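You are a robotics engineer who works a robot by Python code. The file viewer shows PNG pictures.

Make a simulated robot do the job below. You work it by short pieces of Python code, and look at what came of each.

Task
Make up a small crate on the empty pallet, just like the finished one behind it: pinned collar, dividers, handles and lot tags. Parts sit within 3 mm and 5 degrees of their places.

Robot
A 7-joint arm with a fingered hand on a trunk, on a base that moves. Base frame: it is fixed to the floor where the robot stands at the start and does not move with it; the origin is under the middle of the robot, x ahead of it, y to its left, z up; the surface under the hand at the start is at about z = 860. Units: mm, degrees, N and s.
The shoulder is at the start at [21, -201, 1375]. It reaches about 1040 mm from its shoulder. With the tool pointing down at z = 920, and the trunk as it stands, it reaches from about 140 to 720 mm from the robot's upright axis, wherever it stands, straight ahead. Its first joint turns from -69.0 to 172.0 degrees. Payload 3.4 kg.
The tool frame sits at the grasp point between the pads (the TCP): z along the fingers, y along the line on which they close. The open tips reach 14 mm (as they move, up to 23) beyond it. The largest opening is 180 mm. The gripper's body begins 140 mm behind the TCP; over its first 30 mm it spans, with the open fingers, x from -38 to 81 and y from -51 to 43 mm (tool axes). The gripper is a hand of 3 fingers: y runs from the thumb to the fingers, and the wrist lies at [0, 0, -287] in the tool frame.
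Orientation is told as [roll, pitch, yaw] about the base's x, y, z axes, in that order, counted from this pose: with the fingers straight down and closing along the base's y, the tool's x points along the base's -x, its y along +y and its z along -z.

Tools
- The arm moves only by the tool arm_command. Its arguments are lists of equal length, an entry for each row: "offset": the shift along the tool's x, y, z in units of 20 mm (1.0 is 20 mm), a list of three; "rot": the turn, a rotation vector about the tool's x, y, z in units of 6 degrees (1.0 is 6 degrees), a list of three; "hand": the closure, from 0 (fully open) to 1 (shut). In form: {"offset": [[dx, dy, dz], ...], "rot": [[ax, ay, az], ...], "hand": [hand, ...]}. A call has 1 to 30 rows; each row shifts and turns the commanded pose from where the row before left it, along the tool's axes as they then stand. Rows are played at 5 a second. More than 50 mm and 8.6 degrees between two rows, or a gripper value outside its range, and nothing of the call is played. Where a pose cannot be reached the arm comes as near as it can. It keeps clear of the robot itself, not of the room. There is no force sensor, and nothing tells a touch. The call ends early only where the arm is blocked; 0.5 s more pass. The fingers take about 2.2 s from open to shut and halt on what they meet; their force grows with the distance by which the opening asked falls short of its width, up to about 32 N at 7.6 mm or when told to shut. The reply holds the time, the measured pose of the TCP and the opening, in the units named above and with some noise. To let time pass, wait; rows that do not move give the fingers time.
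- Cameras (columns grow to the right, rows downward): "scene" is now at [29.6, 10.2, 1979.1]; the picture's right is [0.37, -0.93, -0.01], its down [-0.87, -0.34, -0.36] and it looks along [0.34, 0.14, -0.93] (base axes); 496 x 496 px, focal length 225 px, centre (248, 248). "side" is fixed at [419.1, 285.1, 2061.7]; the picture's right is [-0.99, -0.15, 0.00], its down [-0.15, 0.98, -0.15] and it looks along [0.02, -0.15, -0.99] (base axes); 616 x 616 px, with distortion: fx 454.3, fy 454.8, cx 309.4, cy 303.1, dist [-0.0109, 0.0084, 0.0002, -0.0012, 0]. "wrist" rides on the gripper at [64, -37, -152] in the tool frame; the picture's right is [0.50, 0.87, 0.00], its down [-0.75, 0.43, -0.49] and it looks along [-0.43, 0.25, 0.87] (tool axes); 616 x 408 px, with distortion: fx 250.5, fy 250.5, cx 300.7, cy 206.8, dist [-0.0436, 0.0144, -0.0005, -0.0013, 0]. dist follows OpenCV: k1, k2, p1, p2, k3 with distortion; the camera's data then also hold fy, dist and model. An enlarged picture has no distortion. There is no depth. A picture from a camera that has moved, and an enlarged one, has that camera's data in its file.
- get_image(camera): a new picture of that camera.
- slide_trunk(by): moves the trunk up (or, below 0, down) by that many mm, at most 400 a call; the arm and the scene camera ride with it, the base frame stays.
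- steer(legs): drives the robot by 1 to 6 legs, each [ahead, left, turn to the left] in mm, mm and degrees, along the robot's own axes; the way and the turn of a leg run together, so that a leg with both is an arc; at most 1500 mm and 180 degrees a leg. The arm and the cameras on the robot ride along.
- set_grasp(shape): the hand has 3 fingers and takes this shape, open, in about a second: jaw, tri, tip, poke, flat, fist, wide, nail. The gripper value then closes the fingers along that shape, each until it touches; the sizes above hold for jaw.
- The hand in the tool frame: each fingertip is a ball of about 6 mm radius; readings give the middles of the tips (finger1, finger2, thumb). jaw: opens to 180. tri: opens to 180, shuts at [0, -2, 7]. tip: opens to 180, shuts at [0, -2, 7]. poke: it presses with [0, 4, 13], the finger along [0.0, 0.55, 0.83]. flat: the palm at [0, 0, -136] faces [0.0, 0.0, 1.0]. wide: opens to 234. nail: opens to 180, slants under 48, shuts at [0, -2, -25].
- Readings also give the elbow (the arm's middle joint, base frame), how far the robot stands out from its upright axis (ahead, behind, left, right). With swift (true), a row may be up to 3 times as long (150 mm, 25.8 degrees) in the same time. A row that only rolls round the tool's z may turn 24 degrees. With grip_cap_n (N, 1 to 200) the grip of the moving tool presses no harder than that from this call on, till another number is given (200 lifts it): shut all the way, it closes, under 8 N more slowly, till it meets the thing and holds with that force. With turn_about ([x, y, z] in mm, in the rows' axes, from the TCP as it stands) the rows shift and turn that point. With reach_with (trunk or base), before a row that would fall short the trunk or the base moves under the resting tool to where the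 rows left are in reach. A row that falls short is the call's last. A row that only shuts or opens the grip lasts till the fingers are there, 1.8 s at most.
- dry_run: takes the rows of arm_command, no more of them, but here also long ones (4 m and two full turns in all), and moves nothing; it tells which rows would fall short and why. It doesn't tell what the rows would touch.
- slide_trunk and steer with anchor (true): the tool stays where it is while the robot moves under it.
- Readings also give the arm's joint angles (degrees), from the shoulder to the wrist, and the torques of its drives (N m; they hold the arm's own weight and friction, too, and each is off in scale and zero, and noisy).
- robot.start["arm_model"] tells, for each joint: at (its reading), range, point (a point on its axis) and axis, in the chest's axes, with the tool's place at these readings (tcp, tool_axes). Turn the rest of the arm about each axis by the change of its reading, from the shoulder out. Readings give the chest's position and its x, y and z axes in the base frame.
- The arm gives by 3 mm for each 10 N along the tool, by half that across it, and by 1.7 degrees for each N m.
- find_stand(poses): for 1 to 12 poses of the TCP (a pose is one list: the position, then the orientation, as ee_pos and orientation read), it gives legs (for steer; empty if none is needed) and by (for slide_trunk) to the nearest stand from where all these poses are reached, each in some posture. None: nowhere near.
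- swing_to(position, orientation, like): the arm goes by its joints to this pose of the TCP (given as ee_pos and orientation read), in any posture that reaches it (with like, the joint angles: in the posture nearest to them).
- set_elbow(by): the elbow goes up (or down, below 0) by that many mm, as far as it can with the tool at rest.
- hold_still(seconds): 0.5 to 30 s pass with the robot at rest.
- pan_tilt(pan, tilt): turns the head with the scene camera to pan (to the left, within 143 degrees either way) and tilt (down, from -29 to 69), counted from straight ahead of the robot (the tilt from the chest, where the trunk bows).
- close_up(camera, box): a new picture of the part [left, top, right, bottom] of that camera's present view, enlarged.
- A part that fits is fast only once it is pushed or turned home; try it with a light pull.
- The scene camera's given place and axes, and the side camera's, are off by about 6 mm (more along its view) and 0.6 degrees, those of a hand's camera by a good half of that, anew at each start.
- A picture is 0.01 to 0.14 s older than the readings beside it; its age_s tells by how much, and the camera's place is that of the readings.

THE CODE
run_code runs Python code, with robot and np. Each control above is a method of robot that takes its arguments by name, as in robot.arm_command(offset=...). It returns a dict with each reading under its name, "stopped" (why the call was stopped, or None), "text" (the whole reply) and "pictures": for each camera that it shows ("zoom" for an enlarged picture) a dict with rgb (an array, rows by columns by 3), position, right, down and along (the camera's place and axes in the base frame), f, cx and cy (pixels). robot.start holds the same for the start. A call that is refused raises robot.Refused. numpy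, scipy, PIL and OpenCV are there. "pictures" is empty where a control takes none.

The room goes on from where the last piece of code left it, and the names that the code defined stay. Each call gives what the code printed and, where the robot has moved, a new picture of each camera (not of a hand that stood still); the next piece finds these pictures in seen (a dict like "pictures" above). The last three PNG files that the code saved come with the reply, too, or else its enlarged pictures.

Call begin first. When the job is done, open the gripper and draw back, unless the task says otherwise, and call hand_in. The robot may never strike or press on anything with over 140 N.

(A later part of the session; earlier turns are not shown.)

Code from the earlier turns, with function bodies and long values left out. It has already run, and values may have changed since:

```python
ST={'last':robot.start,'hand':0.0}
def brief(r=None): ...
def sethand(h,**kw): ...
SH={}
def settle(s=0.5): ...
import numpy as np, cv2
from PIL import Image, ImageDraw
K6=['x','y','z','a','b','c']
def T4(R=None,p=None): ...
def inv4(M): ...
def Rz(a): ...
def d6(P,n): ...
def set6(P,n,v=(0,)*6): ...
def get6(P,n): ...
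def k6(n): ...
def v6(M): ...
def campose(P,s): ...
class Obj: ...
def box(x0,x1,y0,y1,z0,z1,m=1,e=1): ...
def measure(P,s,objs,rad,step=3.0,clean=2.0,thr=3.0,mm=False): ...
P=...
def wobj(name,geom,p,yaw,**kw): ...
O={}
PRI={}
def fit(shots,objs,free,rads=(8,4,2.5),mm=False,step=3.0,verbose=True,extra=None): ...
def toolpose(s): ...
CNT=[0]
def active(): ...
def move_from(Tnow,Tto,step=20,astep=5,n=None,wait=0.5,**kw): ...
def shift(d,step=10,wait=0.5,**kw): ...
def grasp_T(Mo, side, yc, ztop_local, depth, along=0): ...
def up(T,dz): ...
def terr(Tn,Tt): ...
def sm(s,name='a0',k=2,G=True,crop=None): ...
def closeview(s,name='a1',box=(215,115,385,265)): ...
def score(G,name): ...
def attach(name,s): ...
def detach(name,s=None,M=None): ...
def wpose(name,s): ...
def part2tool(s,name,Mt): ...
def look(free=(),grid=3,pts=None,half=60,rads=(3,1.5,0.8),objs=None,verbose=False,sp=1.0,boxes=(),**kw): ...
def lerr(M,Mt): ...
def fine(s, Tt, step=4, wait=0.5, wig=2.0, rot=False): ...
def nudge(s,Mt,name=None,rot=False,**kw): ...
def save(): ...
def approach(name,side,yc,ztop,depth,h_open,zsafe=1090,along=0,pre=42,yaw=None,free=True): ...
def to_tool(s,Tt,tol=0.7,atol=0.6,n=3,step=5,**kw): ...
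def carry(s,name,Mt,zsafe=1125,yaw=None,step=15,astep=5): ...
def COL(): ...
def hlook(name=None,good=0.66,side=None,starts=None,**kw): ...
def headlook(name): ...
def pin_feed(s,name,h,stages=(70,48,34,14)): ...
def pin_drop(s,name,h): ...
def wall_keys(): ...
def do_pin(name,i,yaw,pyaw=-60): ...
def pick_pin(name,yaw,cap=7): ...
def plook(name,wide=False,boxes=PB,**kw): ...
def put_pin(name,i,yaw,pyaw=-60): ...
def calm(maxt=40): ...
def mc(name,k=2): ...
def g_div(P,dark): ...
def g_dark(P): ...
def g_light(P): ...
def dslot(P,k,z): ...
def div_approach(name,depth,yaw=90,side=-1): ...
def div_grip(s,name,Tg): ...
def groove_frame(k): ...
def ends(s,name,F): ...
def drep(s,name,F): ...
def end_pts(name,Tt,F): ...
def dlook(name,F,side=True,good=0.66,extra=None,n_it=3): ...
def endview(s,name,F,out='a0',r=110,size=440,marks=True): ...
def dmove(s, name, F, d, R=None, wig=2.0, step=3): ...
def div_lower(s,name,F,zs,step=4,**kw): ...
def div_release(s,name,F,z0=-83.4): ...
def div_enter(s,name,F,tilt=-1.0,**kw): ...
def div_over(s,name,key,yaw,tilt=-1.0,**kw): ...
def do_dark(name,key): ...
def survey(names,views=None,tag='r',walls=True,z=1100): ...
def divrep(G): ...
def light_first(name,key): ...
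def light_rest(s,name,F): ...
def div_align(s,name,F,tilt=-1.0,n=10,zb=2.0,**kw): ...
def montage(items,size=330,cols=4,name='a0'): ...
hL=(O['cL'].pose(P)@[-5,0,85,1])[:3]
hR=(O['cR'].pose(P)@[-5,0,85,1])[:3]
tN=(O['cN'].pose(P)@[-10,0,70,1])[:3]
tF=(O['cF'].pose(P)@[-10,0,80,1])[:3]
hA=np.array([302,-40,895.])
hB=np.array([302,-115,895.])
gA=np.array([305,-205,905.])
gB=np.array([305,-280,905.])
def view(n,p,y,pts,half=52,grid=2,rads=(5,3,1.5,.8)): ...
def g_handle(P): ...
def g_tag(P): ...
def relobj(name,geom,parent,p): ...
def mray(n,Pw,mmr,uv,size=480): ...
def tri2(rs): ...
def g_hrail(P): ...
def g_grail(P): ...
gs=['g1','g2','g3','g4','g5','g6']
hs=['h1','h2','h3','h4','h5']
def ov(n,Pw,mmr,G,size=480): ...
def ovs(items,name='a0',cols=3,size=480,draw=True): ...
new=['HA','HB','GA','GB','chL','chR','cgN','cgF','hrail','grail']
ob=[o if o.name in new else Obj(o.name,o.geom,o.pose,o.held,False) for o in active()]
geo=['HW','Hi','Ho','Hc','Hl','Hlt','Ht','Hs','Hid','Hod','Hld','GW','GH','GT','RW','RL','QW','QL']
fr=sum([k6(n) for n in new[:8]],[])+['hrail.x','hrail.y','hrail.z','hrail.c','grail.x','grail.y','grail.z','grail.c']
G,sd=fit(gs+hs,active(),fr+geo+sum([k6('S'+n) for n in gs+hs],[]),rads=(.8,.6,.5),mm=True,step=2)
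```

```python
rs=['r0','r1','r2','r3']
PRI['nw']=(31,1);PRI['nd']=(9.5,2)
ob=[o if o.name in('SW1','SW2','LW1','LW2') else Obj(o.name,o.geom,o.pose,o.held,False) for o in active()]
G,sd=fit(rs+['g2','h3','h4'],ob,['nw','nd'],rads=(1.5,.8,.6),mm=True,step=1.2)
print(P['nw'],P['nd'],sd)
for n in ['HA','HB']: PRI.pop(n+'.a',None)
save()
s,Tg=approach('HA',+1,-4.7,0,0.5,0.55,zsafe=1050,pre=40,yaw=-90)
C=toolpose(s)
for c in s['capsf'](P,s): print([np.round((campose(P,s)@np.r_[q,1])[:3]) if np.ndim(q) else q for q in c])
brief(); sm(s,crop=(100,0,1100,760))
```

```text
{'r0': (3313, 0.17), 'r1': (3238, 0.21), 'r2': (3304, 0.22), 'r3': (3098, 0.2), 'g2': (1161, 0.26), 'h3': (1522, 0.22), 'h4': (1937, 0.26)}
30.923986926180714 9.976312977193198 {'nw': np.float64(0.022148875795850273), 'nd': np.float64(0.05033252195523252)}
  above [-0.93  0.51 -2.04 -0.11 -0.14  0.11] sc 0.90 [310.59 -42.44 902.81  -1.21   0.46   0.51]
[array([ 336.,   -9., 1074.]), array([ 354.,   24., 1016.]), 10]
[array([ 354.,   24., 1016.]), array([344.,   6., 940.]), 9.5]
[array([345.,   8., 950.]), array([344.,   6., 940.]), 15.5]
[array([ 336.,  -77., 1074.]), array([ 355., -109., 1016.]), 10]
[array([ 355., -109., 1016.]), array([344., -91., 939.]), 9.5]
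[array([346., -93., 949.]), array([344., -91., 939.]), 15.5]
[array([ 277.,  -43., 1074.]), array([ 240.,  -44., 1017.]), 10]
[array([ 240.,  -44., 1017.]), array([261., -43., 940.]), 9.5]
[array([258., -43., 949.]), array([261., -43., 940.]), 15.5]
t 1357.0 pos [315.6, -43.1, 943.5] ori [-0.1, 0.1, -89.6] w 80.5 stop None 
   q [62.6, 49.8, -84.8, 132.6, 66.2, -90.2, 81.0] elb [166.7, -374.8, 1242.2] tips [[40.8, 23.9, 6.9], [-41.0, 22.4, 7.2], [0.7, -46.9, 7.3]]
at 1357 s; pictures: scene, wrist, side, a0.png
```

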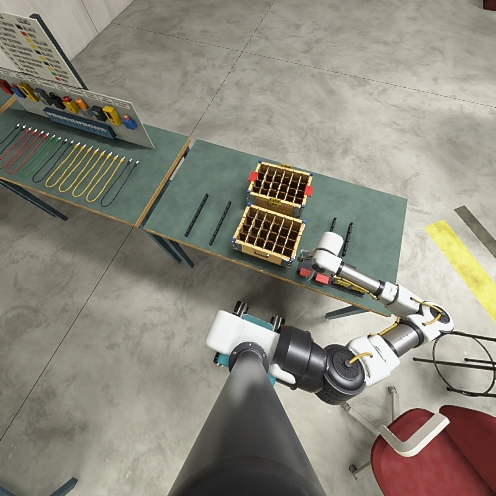

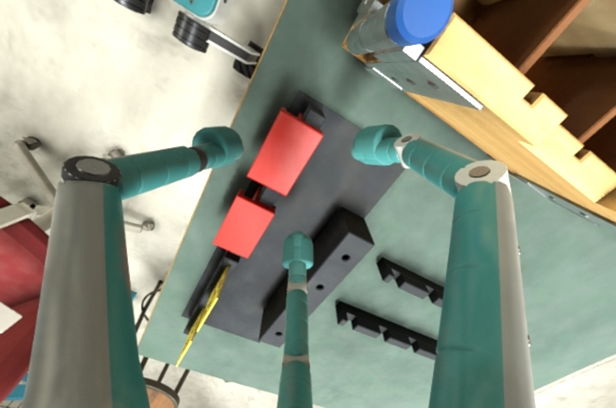

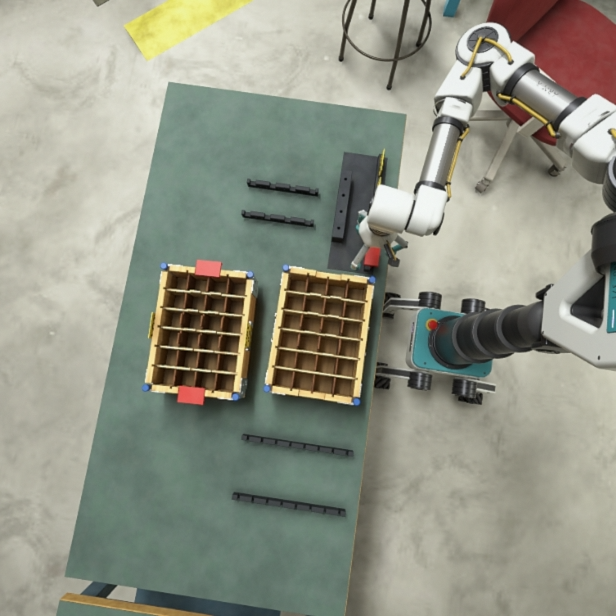

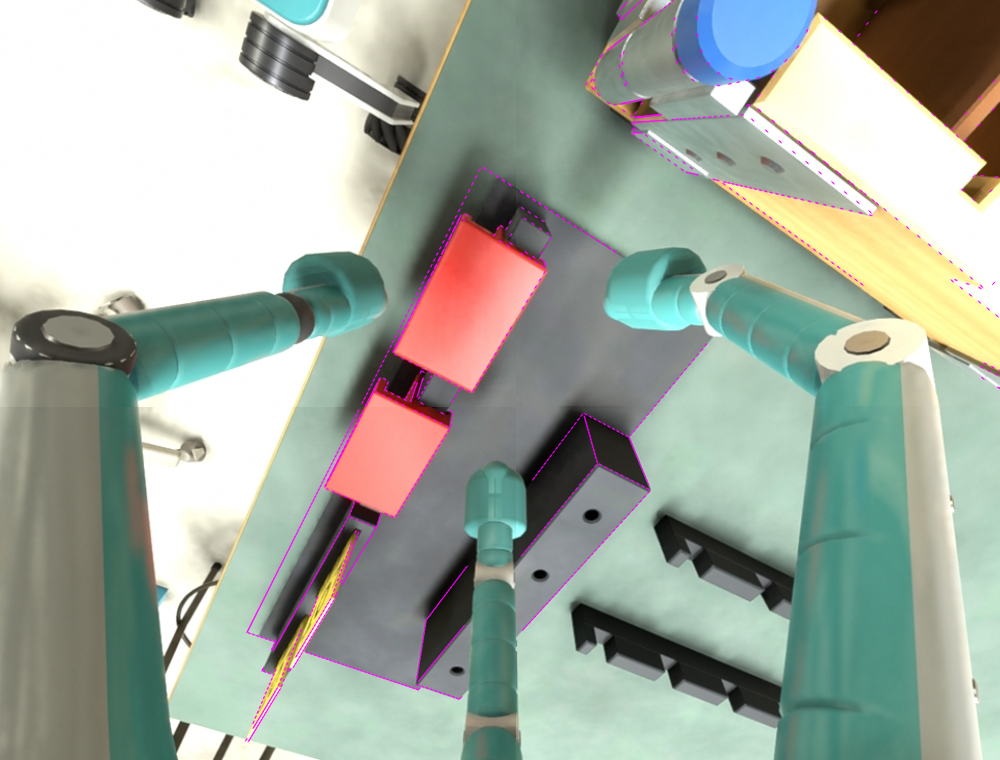

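```python
def clear_fingers(s):
    C=COL(); out=[]
    for c in s['capsf'](P,s):
        for q in c[:2]:
            w=(inv4(C)@campose(P,s)@np.r_[q,1])[:3]; out.append(np.round(w))
    return out
Tg=grasp_T(T4(Rz(0.45),[310.65,-42.4,903.5]),+1,-4.7,0,0.5,0)
move_from(toolpose(s),up(Tg,12),step=6); settle(.5); s=look(grid=2); print(terr(toolpose(s),up(Tg,12)))
fine(s,Tg,step=4,wig=0); s=look(grid=2); print(terr(toolpose(s),Tg))
s=to_tool(s,Tg,tol=1.0)
sethand(0.68,grip_cap_n=10); settle(.3); brief()
sethand(0.85); settle(.8); brief()
s=hlook('HA',grid=2,boxes=[(230,110,370,230)]); print(s['sc'],v6(O['HA'].pose(P)),'in tool',v6(inv4(toolpose(s))@O['HA'].pose(P)))
closeview(s)
```

```text
[ 1.34 -0.33 -0.7   0.11  0.47  0.05]
[0.02 1.07 1.77 0.12 0.48 0.04]
  tool err [-0.81  0.14  0.75  0.26 -0.05  0.04]
Traceback (most recent call last):
  File "code107", line 11, in <module>
    sethand(0.68,grip_cap_n=10); settle(.3); brief()
                                 ~~~~~~^^^^
  File "code13", line 37, in settle
    def settle(s=0.5): return upd(robot.hold_still(seconds=s))
                                  ~~~~~~~~~~~~~~~~^^^^^^^^^^^
Refused: 0.3 is not a number from 0.5 to 30
at 1363 s; pictures: scene, wrist, side, 4699_zoom.png, 4700_zoom.png, 4701_zoom.png
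```

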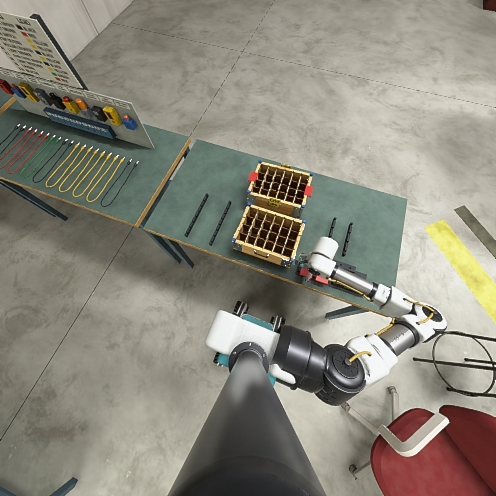

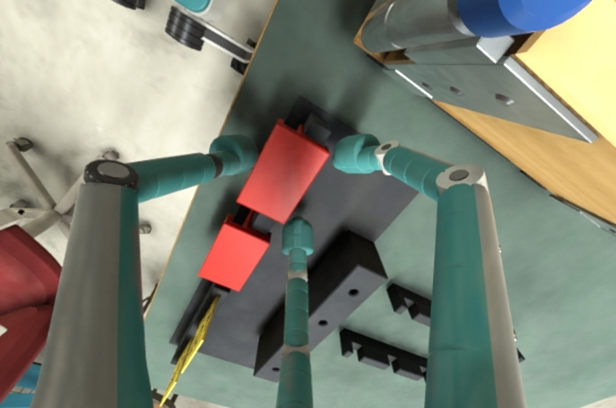

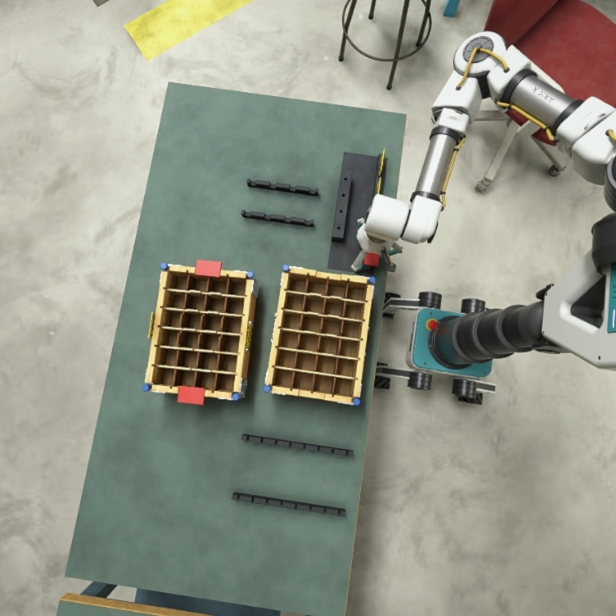

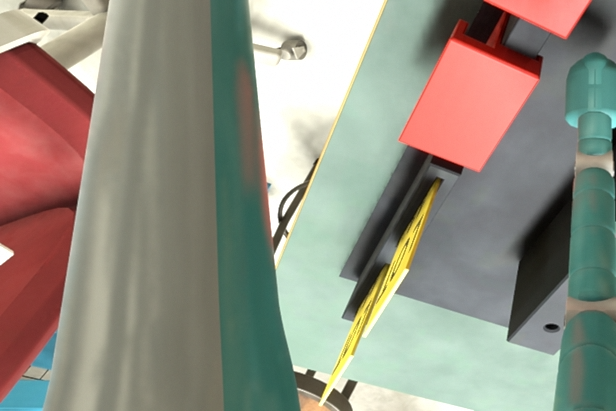

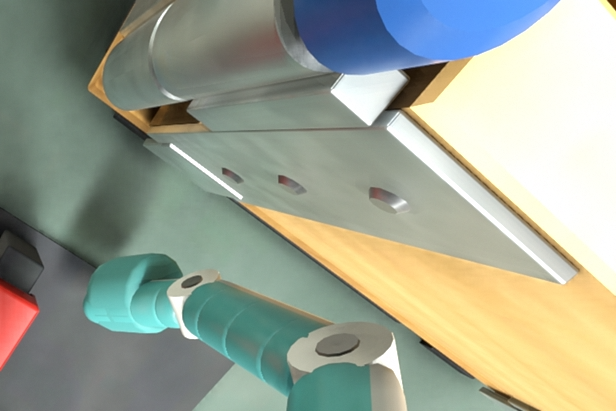

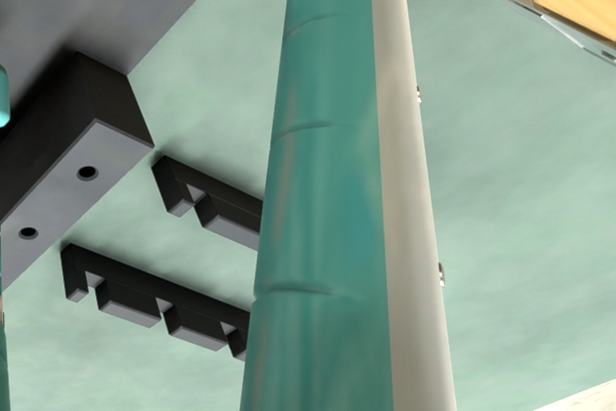

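```python
settle(.5); brief()
sethand(0.85); settle(.8); brief()
s=hlook('HA',grid=2,boxes=[(230,110,370,230)]); print(s['sc'],v6(O['HA'].pose(P)),'in tool',v6(inv4(toolpose(s))@O['HA'].pose(P)))
closeview(s,box=(200,90,400,260))
```

```text
t 1363.7 pos [315.4, -42.4, 903.6] ori [-0.3, -0.1, -89.6] w 56.9 stop None 
   q [59.6, 48.7, -88.3, 129.2, 60.8, -86.8, 80.3] elb [162.3, -370.0, 1232.1] tips [[30.1, 16.9, 7.9], [-30.2, 16.6, 8.3], [-0.5, -35.3, 8.4]]
t 1365.8 pos [315.9, -42.6, 901.9] ori [-0.3, -0.1, -89.5] w 44.4 stop None 
   q [59.6, 48.7, -88.4, 129.2, 60.8, -86.7, 80.2] elb [162.3, -370.0, 1232.1] tips [[15.5, 9.7, 5.1], [-15.1, 9.8, 5.2], [-0.1, -34.0, 6.7]]
0.8946912023110254 [310.87 -42.16 903.29  -1.12   0.14   0.62] in tool [  0.3   -4.73  -1.07 127.1  126.68   1.06]
at 1366 s; pictures: scene, wrist, side, a1.png
```

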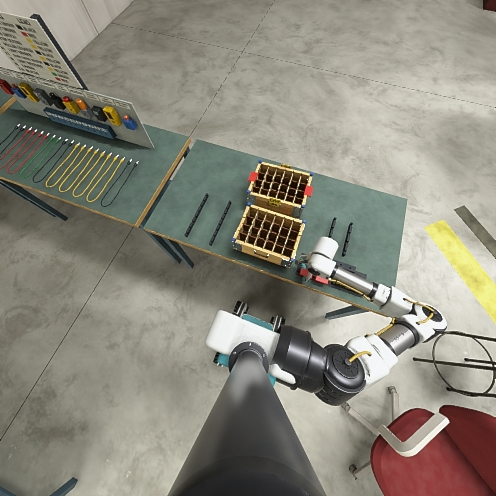

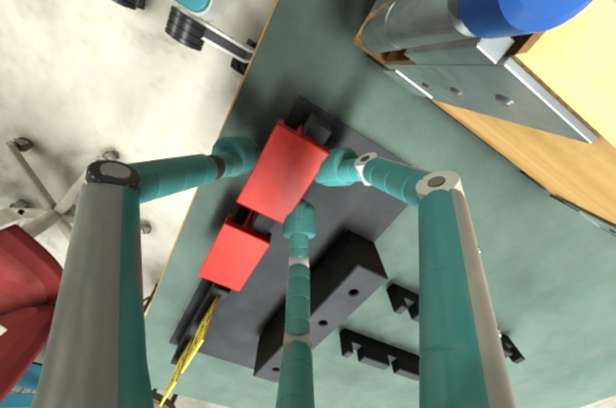

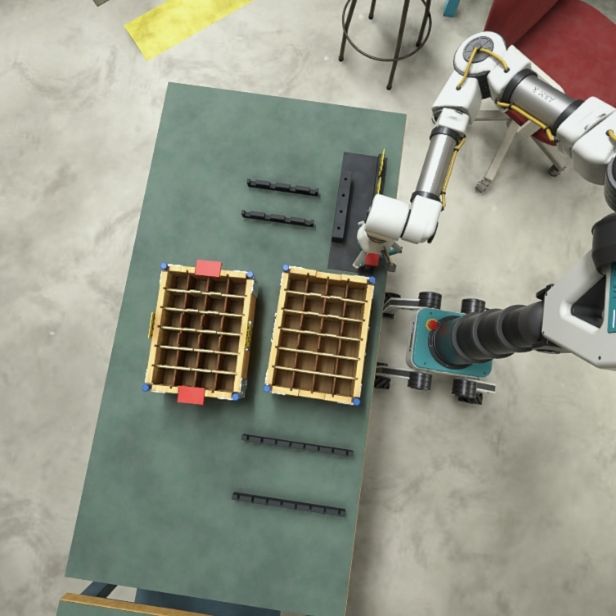

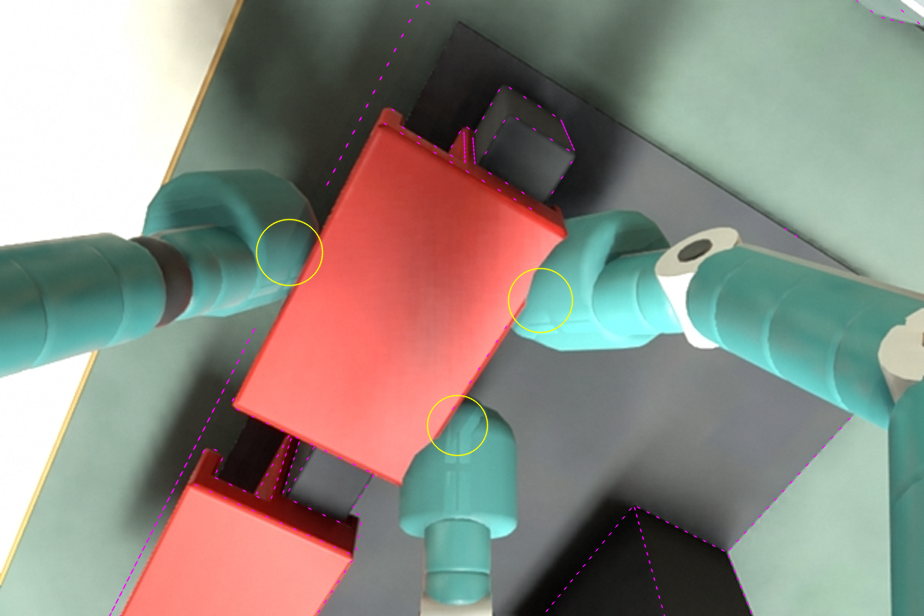

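```python
def g_handle_h(P): return g_handle(P)
g_handle_h.nomask=True
HBX=[(215,105,375,245)]
HST=[(0,0,0,0,0,0),(0,0,2,0,0,0),(0,0,-2,0,0,0),(0,0,0,0,4,0),(0,0,0,0,-4,0),(1.5,0,0,0,0,0),(-1.5,0,0,0,0,0)]
O['HA'].geom=g_handle_h
s=hlook('HA',grid=2,boxes=HBX,starts=HST); print(s['sc'],v6(O['HA'].pose(P)))
attach('HA',s)
shift([0,0,12],step=4); s=hlook(grid=2,boxes=HBX,starts=HST); print(s['sc'],v6(wpose('HA',s)),get6(P,'HA')); brief()
if s['sc']>.5 and wpose('HA',s)[2,3]>910:
    shift([0,0,40],step=8); s=hlook(grid=2,boxes=HBX,starts=HST); print(s['sc'],v6(wpose('HA',s)),get6(P,'HA')); brief()
closeview(s,box=(200,90,400,260))
```

```text
0.7378018277857453 [311.15 -42.68 902.07  -2.23   0.19   0.22]
0.6922639145261442 [311.34 -41.28 915.06  -0.73   0.51   0.4 ] [-0.36  0.37  1.22  1.5   0.3   0.18]
t 1367.5 pos [316.1, -41.8, 914.4] ori [-0.3, -0.1, -89.5] w 44.4 stop None 
   q [60.4, 48.8, -87.5, 130.1, 62.2, -87.9, 80.6] elb [163.5, -372.5, 1235.3] tips [[14.9, 9.0, 4.8], [-15.0, 9.5, 5.7], [-0.2, -34.9, 6.5]]
0.7158266018247872 [310.55 -42.24 953.65  -0.29   0.38  -0.48] [-0.53  0.    0.67  1.94  0.19 -0.63]
t 1369.5 pos [313.9, -42.2, 951.7] ori [-0.2, -0.1, -89.6] w 44.3 stop None 
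   q [63.4, 49.6, -84.5, 133.2, 67.1, -91.2, 81.7] elb [169.5, -377.0, 1249.7] tips [[14.9, 9.0, 4.8], [-15.0, 9.5, 5.7], [-0.2, -34.9, 6.5]]
at 1369 s; pictures: scene, wrist, side, a1.png
```

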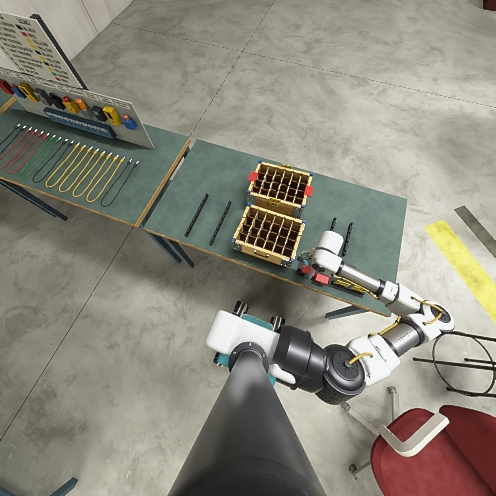

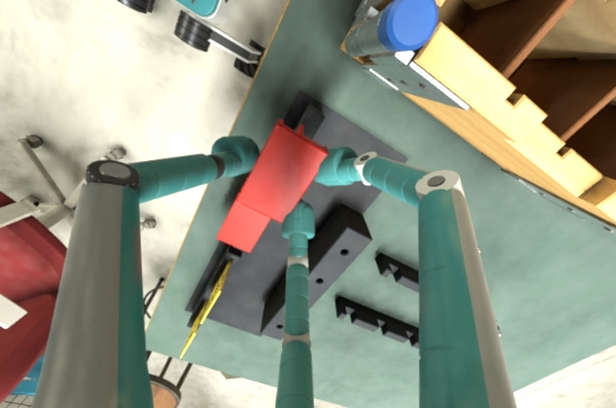

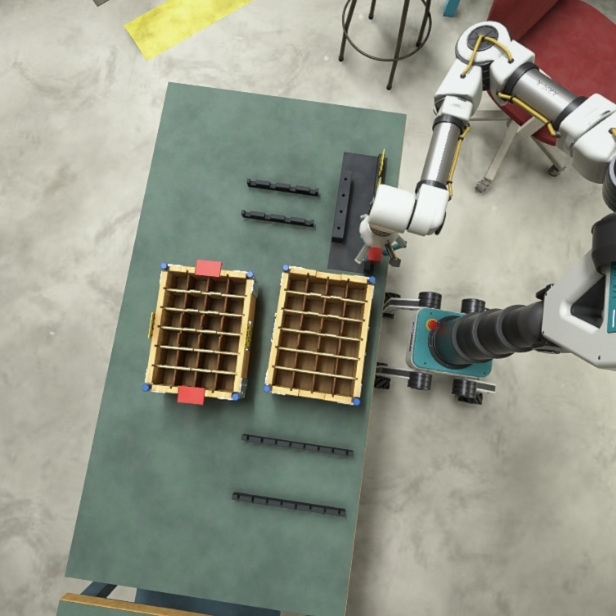

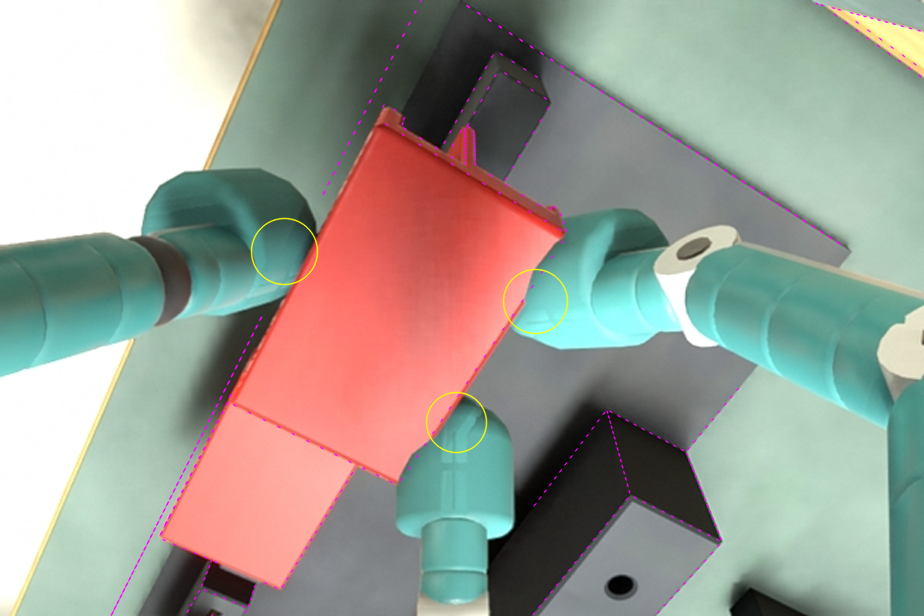

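```python
sg=SH['L%d'%(CNT[0]-2)]; print(v6(toolpose(sg)))
def reattach(name,sg,M,sig=(.6,.6,.5,.4,.7,1.0)):
    B=inv4(campose(P,sg))@M; set6(P,name); o=O[name]
    O[name]=Obj(name,o.geom,lambda P,B=B,name=name:B@d6(P,name),held=True); ST['held']=name
    for k,q in zip(K6,sig): PRI[name+'.'+k]=(0,q)
reattach('HA',sg,T4(Rz(0.45),[310.9,-42.25,903.55]),sig=(1,1,.15,.15,.4,1))
def hseat(w): return O[w].pose(P)@T4(None,[0.2,0,90.1])
def hrep(s,name,Mt):
    e=lerr(wpose(name,s),Mt); print('  off',e,'sc %.2f'%s['sc'],'inh',get6(P,name),'tq',ST['last']['joint torques'][:3]); return e
Mt=hseat('SW1')
carry(s,'HA',Mt,zsafe=1075,yaw=0)
s=hlook(grid=2,boxes=HBX,starts=HST); hrep(s,'HA',Mt)
move_from(toolpose(s),part2tool(s,'HA',Mt@T4(None,[-2.5,0,40])),step=8); settle(.5)
s=hlook(grid=2,boxes=HBX,starts=HST); e=hrep(s,'HA',Mt)
if s['sc']>.5 and -5<e[0]<-.7:
    nudge(s,Mt@T4(None,[-2,0,22]),rot=True,wig=0)
    s=hlook(grid=2,boxes=HBX,starts=HST); e=hrep(s,'HA',Mt)
closeview(s,box=(200,90,400,260))
```

```text
[315.6  -42.44 902.22 126.7  127.66  -0.35]
  off [-0.44 -1.25 78.02  0.15 -0.24 -0.31] sc 0.65 inh [ 0.04 -0.06 -0.02 -0.01  0.05 -0.16] tq [21.98, 1.11, 9.28]
  off [-0.99  0.77 41.16  0.26 -0.3   0.18] sc 0.66 inh [ 0.03 -0.05 -0.04  0.01  0.04 -0.14] tq [21.76, 1.18, 9.15]
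  off [-2.75 -0.61 22.48  0.15  0.23  0.17] sc 0.63 inh [ 0.03 -0.03 -0.05  0.02  0.15 -0.15] tq [21.86, 0.92, 9.15]
at 1382 s; pictures: scene, wrist, side, a1.png
```

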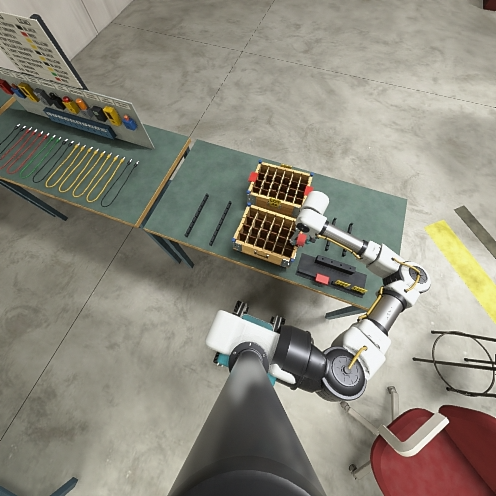

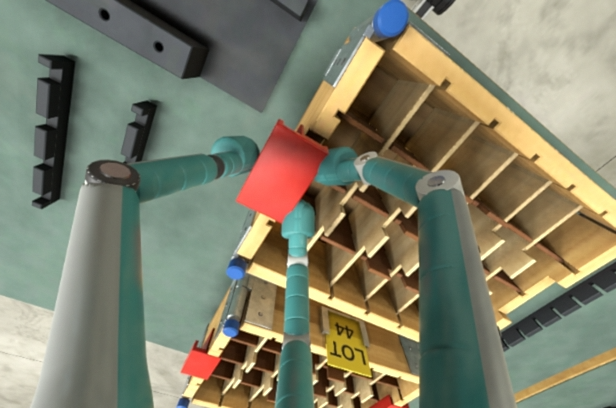

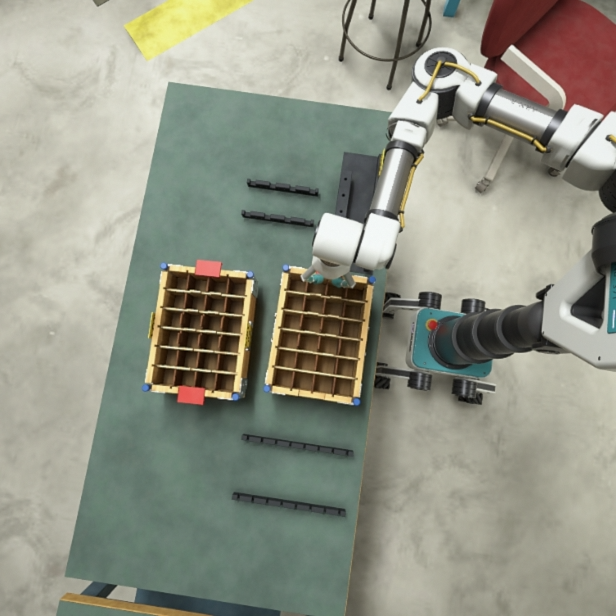

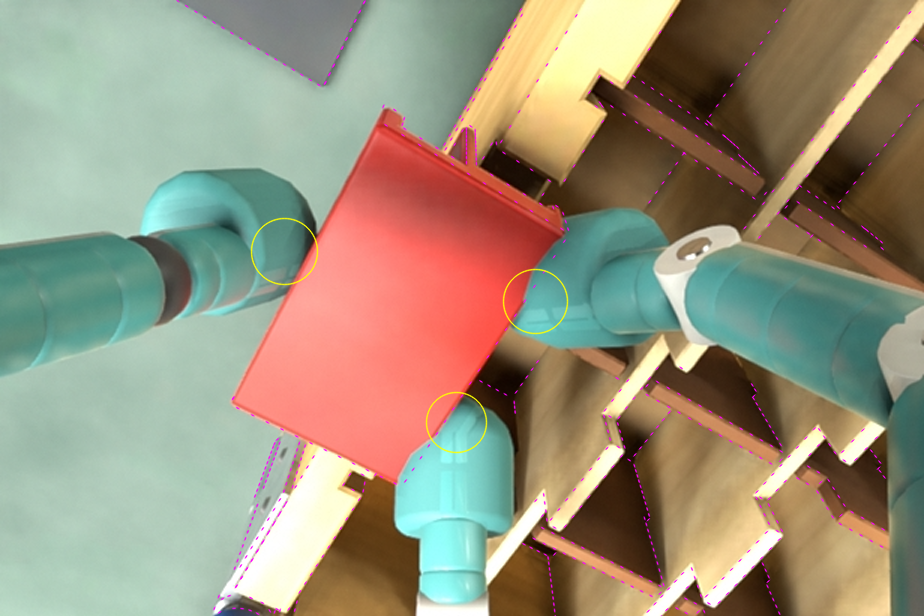

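```python
HKW=dict(grid=2,boxes=HBX,starts=HST,good=.55)
def h_lower(s,name,Mt):
    for k in range(7):
        e=lerr(wpose(name,s),Mt)
        if abs(e[1])<.55 and -.45<e[0]<.8 and e[2]<12.5: break
        nudge(s,Mt@T4(None,[0.1,0,10.5]),rot=np.abs(e[3:]).max()>.7,wig=1.5); s=hlook(**HKW); e=hrep(s,name,Mt)
    else: return s,False
    for z in (6,2.5):
        nudge(s,Mt@T4(None,[0.2,0,z]),wig=0,step=2); s=hlook(**HKW); e=hrep(s,name,Mt)
        if e[2]>z+2 or s['sc']<.45 or np.abs(e[3:]).max()>2: return s,False
    return s,True
s,ok=h_lower(s,'HA',Mt); print(ok); brief()
closeview(s,box=(200,90,400,260))
```

```text
off [-0.2   0.54  9.19  0.15  0.31  0.32] sc 0.60 inh [-0.03 -0.05 -0.06 -0.01  0.23 -0.03] tq [21.82, 1.68, 9.11]
  off [0.05 0.59 5.37 0.18 0.27 0.28] sc 0.57 inh [-0.06 -0.17 -0.07  0.01  0.18 -0.06] tq [21.6, 1.58, 9.13]
  off [0.21 0.57 2.   0.18 0.22 0.37] sc 0.54 inh [-0.08 -0.06 -0.06  0.    0.12  0.04] tq [21.58, 1.46, 9.17]
True
t 1386.0 pos [409.3, 55.5, 997.2] ori [-0.3, -0.2, 0.8] w 44.3 stop None 
   q [72.9, 31.3, -83.9, 114.4, 75.0, -93.6, -9.4] elb [256.1, -274.3, 1272.4] tips [[14.9, 9.0, 4.8], [-15.0, 9.5, 5.7], [-0.2, -34.9, 6.5]]
at 1386 s; pictures: scene, wrist, side, a1.png
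```

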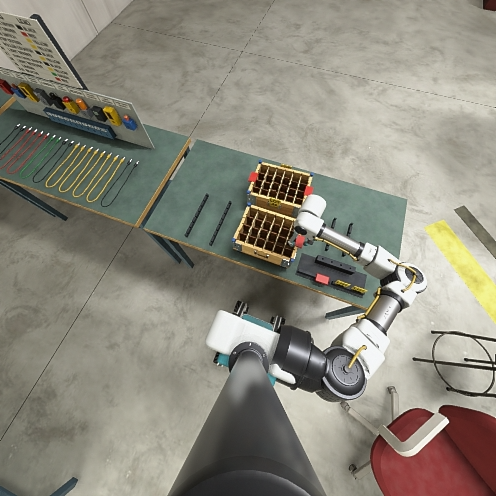

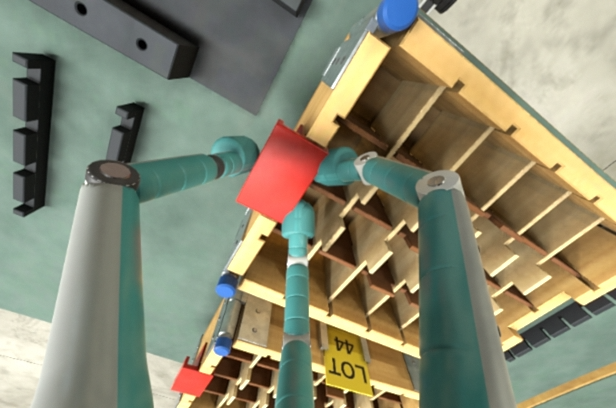

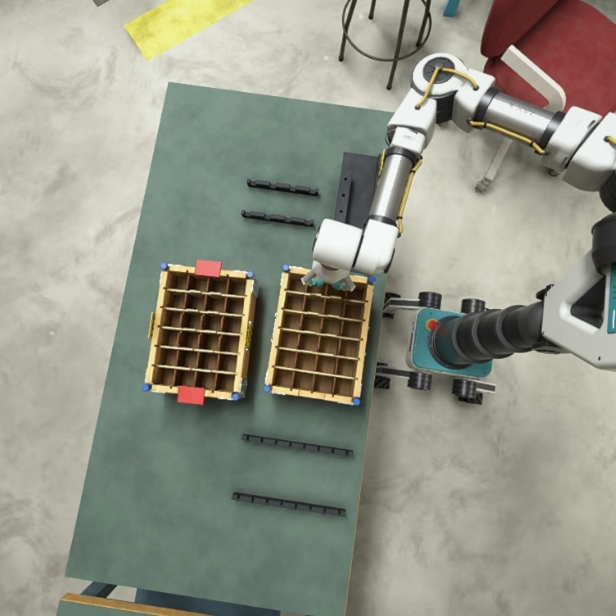

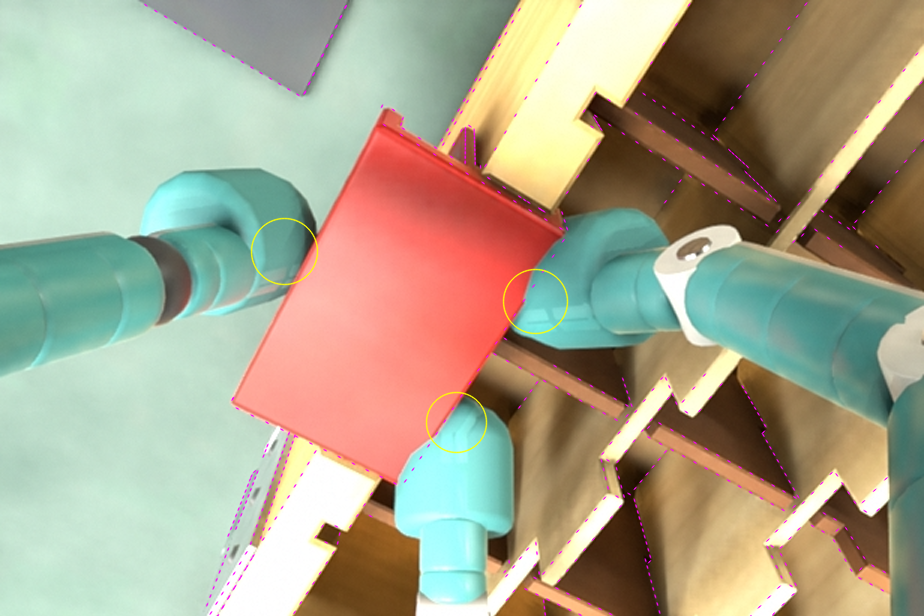

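```python
for k in K6: PRI.pop('HA.'+k,None)
PRI['HA.a']=(0,.5); PRI['HA.z']=(0,1.0)
shift([0,0,-4.5],step=1.5); s=hlook(**HKW); e=hrep(s,'HA',Mt); brief()
def h_release(name,Mt):
    sethand(0.55); settle(.8); detach(name,M=Mt); O[name].geom=g_handle
    for k in K6: PRI.pop(name+'.'+k,None)
    PRI[name+'.a']=(0,.5)
    shift([0,0,30],step=6); s=hlook(name,grid=2,boxes=HBX,starts=HST); hrep(s,name,Mt); return s
s=h_release('HA',Mt)
closeview(s,box=(200,90,400,260))
```

```text
off [ 0.4  -0.43 -1.1  -0.33  0.44  0.08] sc 0.59 inh [-0.   -0.21 -0.34 -0.47  0.33 -0.24] tq [20.76, 1.06, 8.06]
t 1387.4 pos [409.6, 54.5, 993.5] ori [-0.3, -0.2, 0.8] w 44.7 stop None 
   q [72.7, 31.2, -84.1, 114.0, 74.7, -93.4, -9.6] elb [253.8, -273.6, 1268.8] tips [[14.9, 9.0, 4.8], [-15.0, 9.5, 5.7], [-0.2, -34.9, 6.5]]
  off [-0.47 -0.36 -0.84 -0.3  -1.05  0.03] sc 0.76 inh [-0.47 -0.36 -0.84 -0.3  -1.05  0.03] tq [21.41, 0.84, 9.03]
at 1392 s; pictures: scene, wrist, side, a1.png
```

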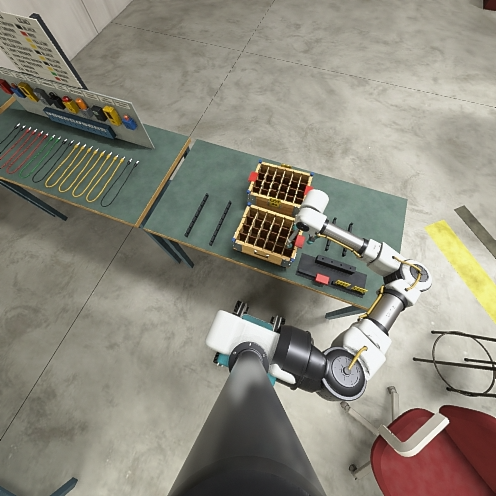

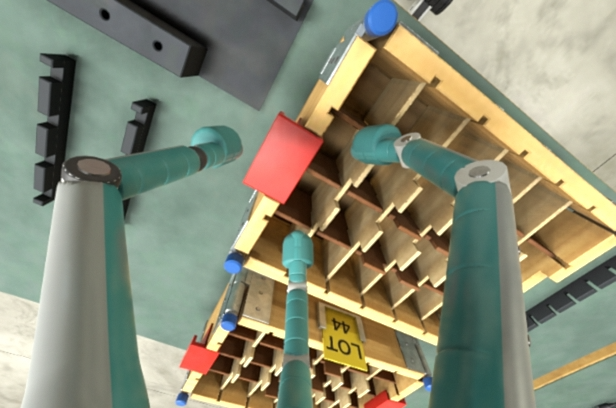

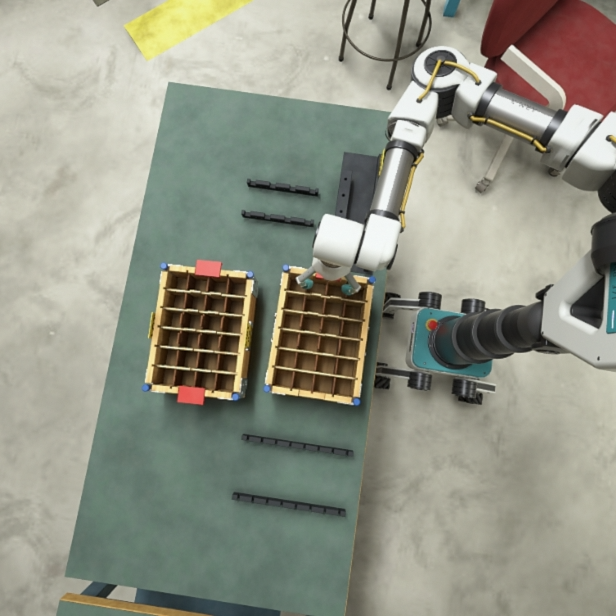

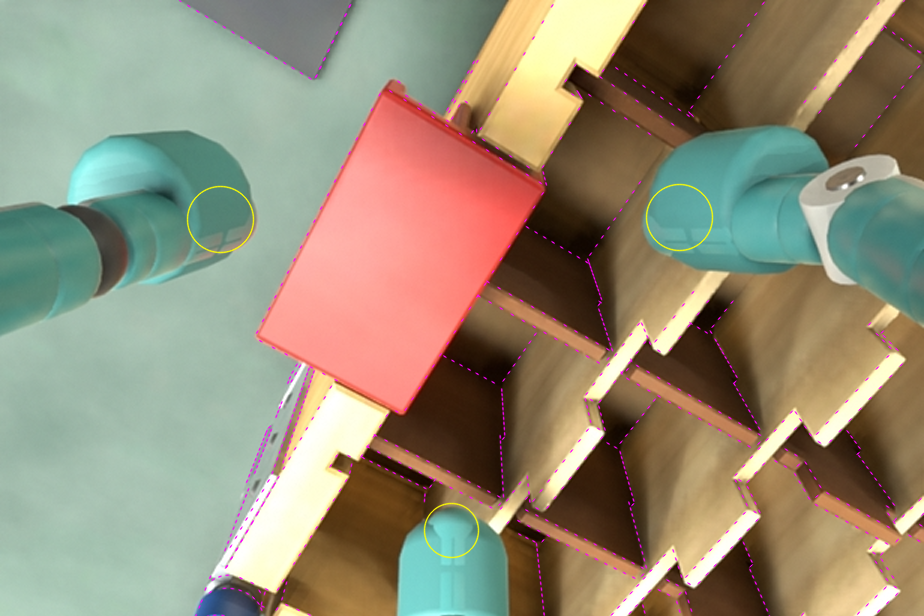

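```python
ST['placed'].append('HA'); save()
M0=O['HB'].pose(P).copy()
PRI['HB.a']=(P['HB.a'],.2); PRI['HB.z']=(P['HB.z'],.3)
s,Tg=approach('HB',-1,-21.0,0,0.5,0.55,zsafe=1060,pre=40,yaw=90)
M1=O['HB'].pose(P); Tg=grasp_T(T4(Rz(0.5),[M1[0,3],M1[1,3],903.6]),-1,-21.0,0,0.5,0)
move_from(toolpose(s),up(Tg,12),step=6); settle(.5); s=look(grid=2); print(terr(toolpose(s),up(Tg,12)))
fine(s,Tg,step=4,wig=0); s=look(grid=2); print(terr(toolpose(s),Tg))
s=to_tool(s,Tg,tol=1.0)
sethand(0.68,grip_cap_n=10); settle(.5); brief()
sethand(0.85); settle(.8); brief()
O['HB'].geom=g_handle_h
s=hlook('HB',**HKW); print(s['sc'],v6(O['HB'].pose(P)),'in tool',v6(inv4(toolpose(s))@O['HB'].pose(P)))
closeview(s,box=(200,90,400,260))
```

```text
above [-1.17  0.33  1.5   0.23 -0.06  0.09] sc 0.82 [ 311.2  -122.2   903.82   -0.12   -0.17    0.32]
[ 1.81  1.65 -0.44  0.23 -0.14 -0.2 ]
[ 0.61 -1.69 -0.7   0.17 -0.13 -0.2 ]
  tool err [ 0.73  0.37 -0.42  0.18 -0.13 -0.21]
t 1406.7 pos [289.7, -122.2, 903.4] ori [0.0, 0.2, 90.8] w 58.0 stop None 
   q [59.9, 61.9, -91.1, 134.2, 60.0, -80.9, -106.2] elb [101.9, -426.3, 1268.3] tips [[31.4, 18.7, 7.2], [-31.4, 18.0, 7.6], [-0.2, -35.9, 8.3]]
t 1408.9 pos [290.2, -122.5, 903.4] ori [0.0, 0.2, 90.8] w 43.5 stop None 
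   q [59.9, 61.9, -91.1, 134.2, 60.0, -80.9, -106.2] elb [103.6, -426.6, 1267.5] tips [[13.1, 8.6, 5.3], [-14.3, 9.2, 4.3], [-0.1, -34.4, 6.9]]
0.5665888511111723 [ 310.5  -122.26  903.89   -0.11   -0.62    0.72] in tool [  -0.22  -20.28   -0.28 -126.86  126.88    0.67]
at 1409 s; pictures: scene, wrist, side, a1.png
```

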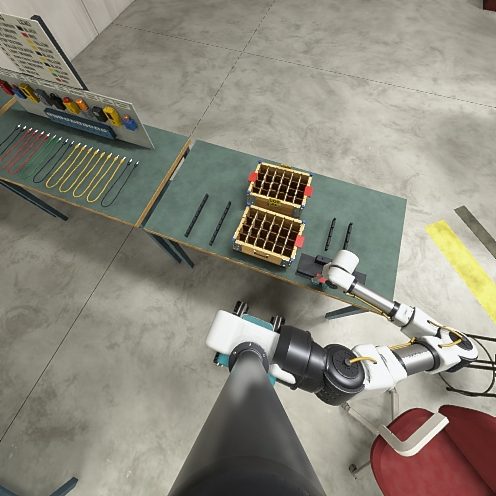

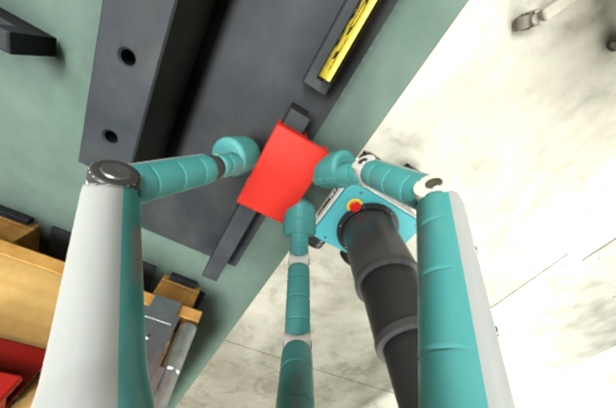

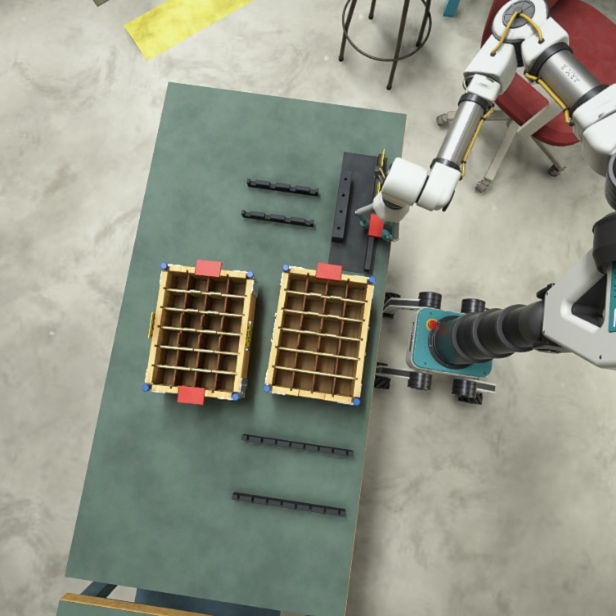

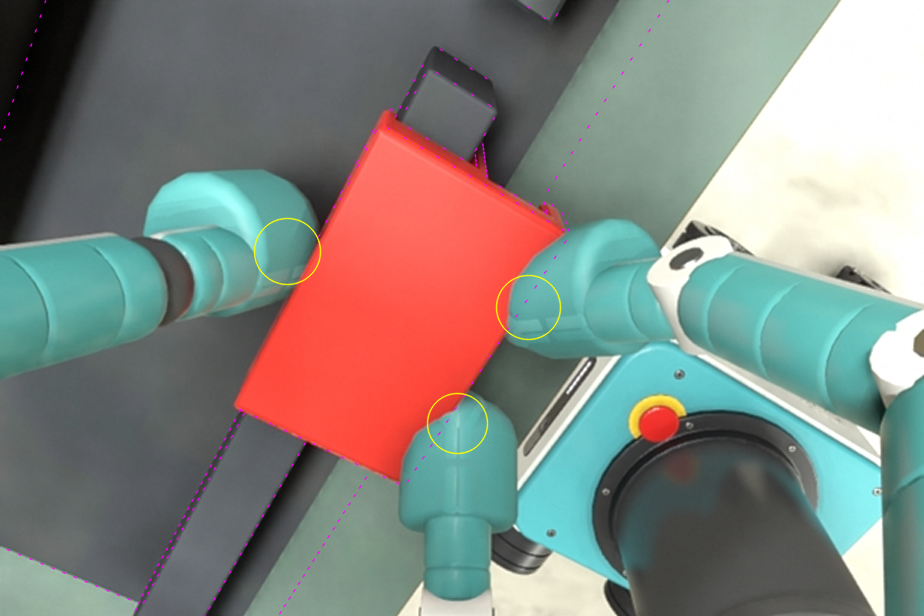

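```python
M1=O['HB'].pose(P); reattach('HB',s,T4(Rz(0.6),[M1[0,3],M1[1,3],903.7]),sig=(1,1,.2,.15,.5,1))
HKW['good']=.5
shift([0,0,12],step=4); s=hlook(**HKW); print(s['sc'],v6(wpose('HB',s)),get6(P,'HB')); brief()
assert s['sc']>.45 and wpose('HB',s)[2,3]>910
shift([0,0,40],step=8); s=hlook(**HKW); print(s['sc'],v6(wpose('HB',s)),get6(P,'HB'))
assert s['sc']>.45
Mt=hseat('SW2')
carry(s,'HB',Mt,zsafe=1080,yaw=0)
s=hlook(**HKW); hrep(s,'HB',Mt); brief()
assert s['sc']>.4
move_from(toolpose(s),part2tool(s,'HB',Mt@T4(None,[-3,0,42])),step=8); settle(.5)
s=hlook(**HKW); e=hrep(s,'HB',Mt)
if s['sc']>.4 and -5.5<e[0]<-.7:
    nudge(s,Mt@T4(None,[-2,0,22]),rot=True,wig=0)
    s=hlook(**HKW); e=hrep(s,'HB',Mt)
closeview(s,box=(200,90,400,260))
```

```text
0.5094002079661679 [ 309.69 -122.15  914.71    0.09   -0.13    0.67] [-0.14 -0.05  0.03  0.05 -0.18  0.06]
t 1410.3 pos [289.2, -122.2, 914.9] ori [0.0, 0.2, 90.8] w 43.5 stop None 
   q [60.8, 62.3, -90.4, 135.2, 61.4, -81.9, -106.0] elb [106.5, -428.2, 1273.5] tips [[13.1, 8.6, 5.3], [-14.3, 9.2, 4.3], [-0.1, -34.4, 6.9]]
0.45964388011749385 [ 311.77 -121.59  955.04    0.06   -0.43    0.9 ] [-0.24  0.09 -0.02  0.02 -0.48  0.28]
  off [-1.96 -0.44 84.28  0.13 -0.9  -0.57] sc 0.54 inh [-0.37  0.16 -0.05  0.06 -0.43 -0.23] tq [22.73, -1.05, 8.8]
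t 1424.3 pos [406.5, 358.3, 1080.2] ori [-0.3, 0.2, 0.3] w 43.2 stop None 
   q [82.5, -12.3, -82.8, 77.3, 80.6, -97.2, -2.1] elb [294.3, 11.0, 1332.7] tips [[13.1, 8.6, 5.3], [-14.3, 9.2, 4.3], [-0.1, -34.4, 6.9]]
  off [-2.03 -0.89 41.51  0.07  0.38  0.07] sc 0.67 inh [-0.36  0.07 -0.1   0.02 -0.3  -0.09] tq [22.8, -2.08, 8.68]
  off [-2.54  0.91 22.67  0.12 -0.08 -0.09] sc 0.63 inh [-0.3   0.02 -0.06 -0.   -0.3  -0.24] tq [23.08, -1.72, 8.58]
at 1429 s; pictures: scene, wrist, side, a1.png
```

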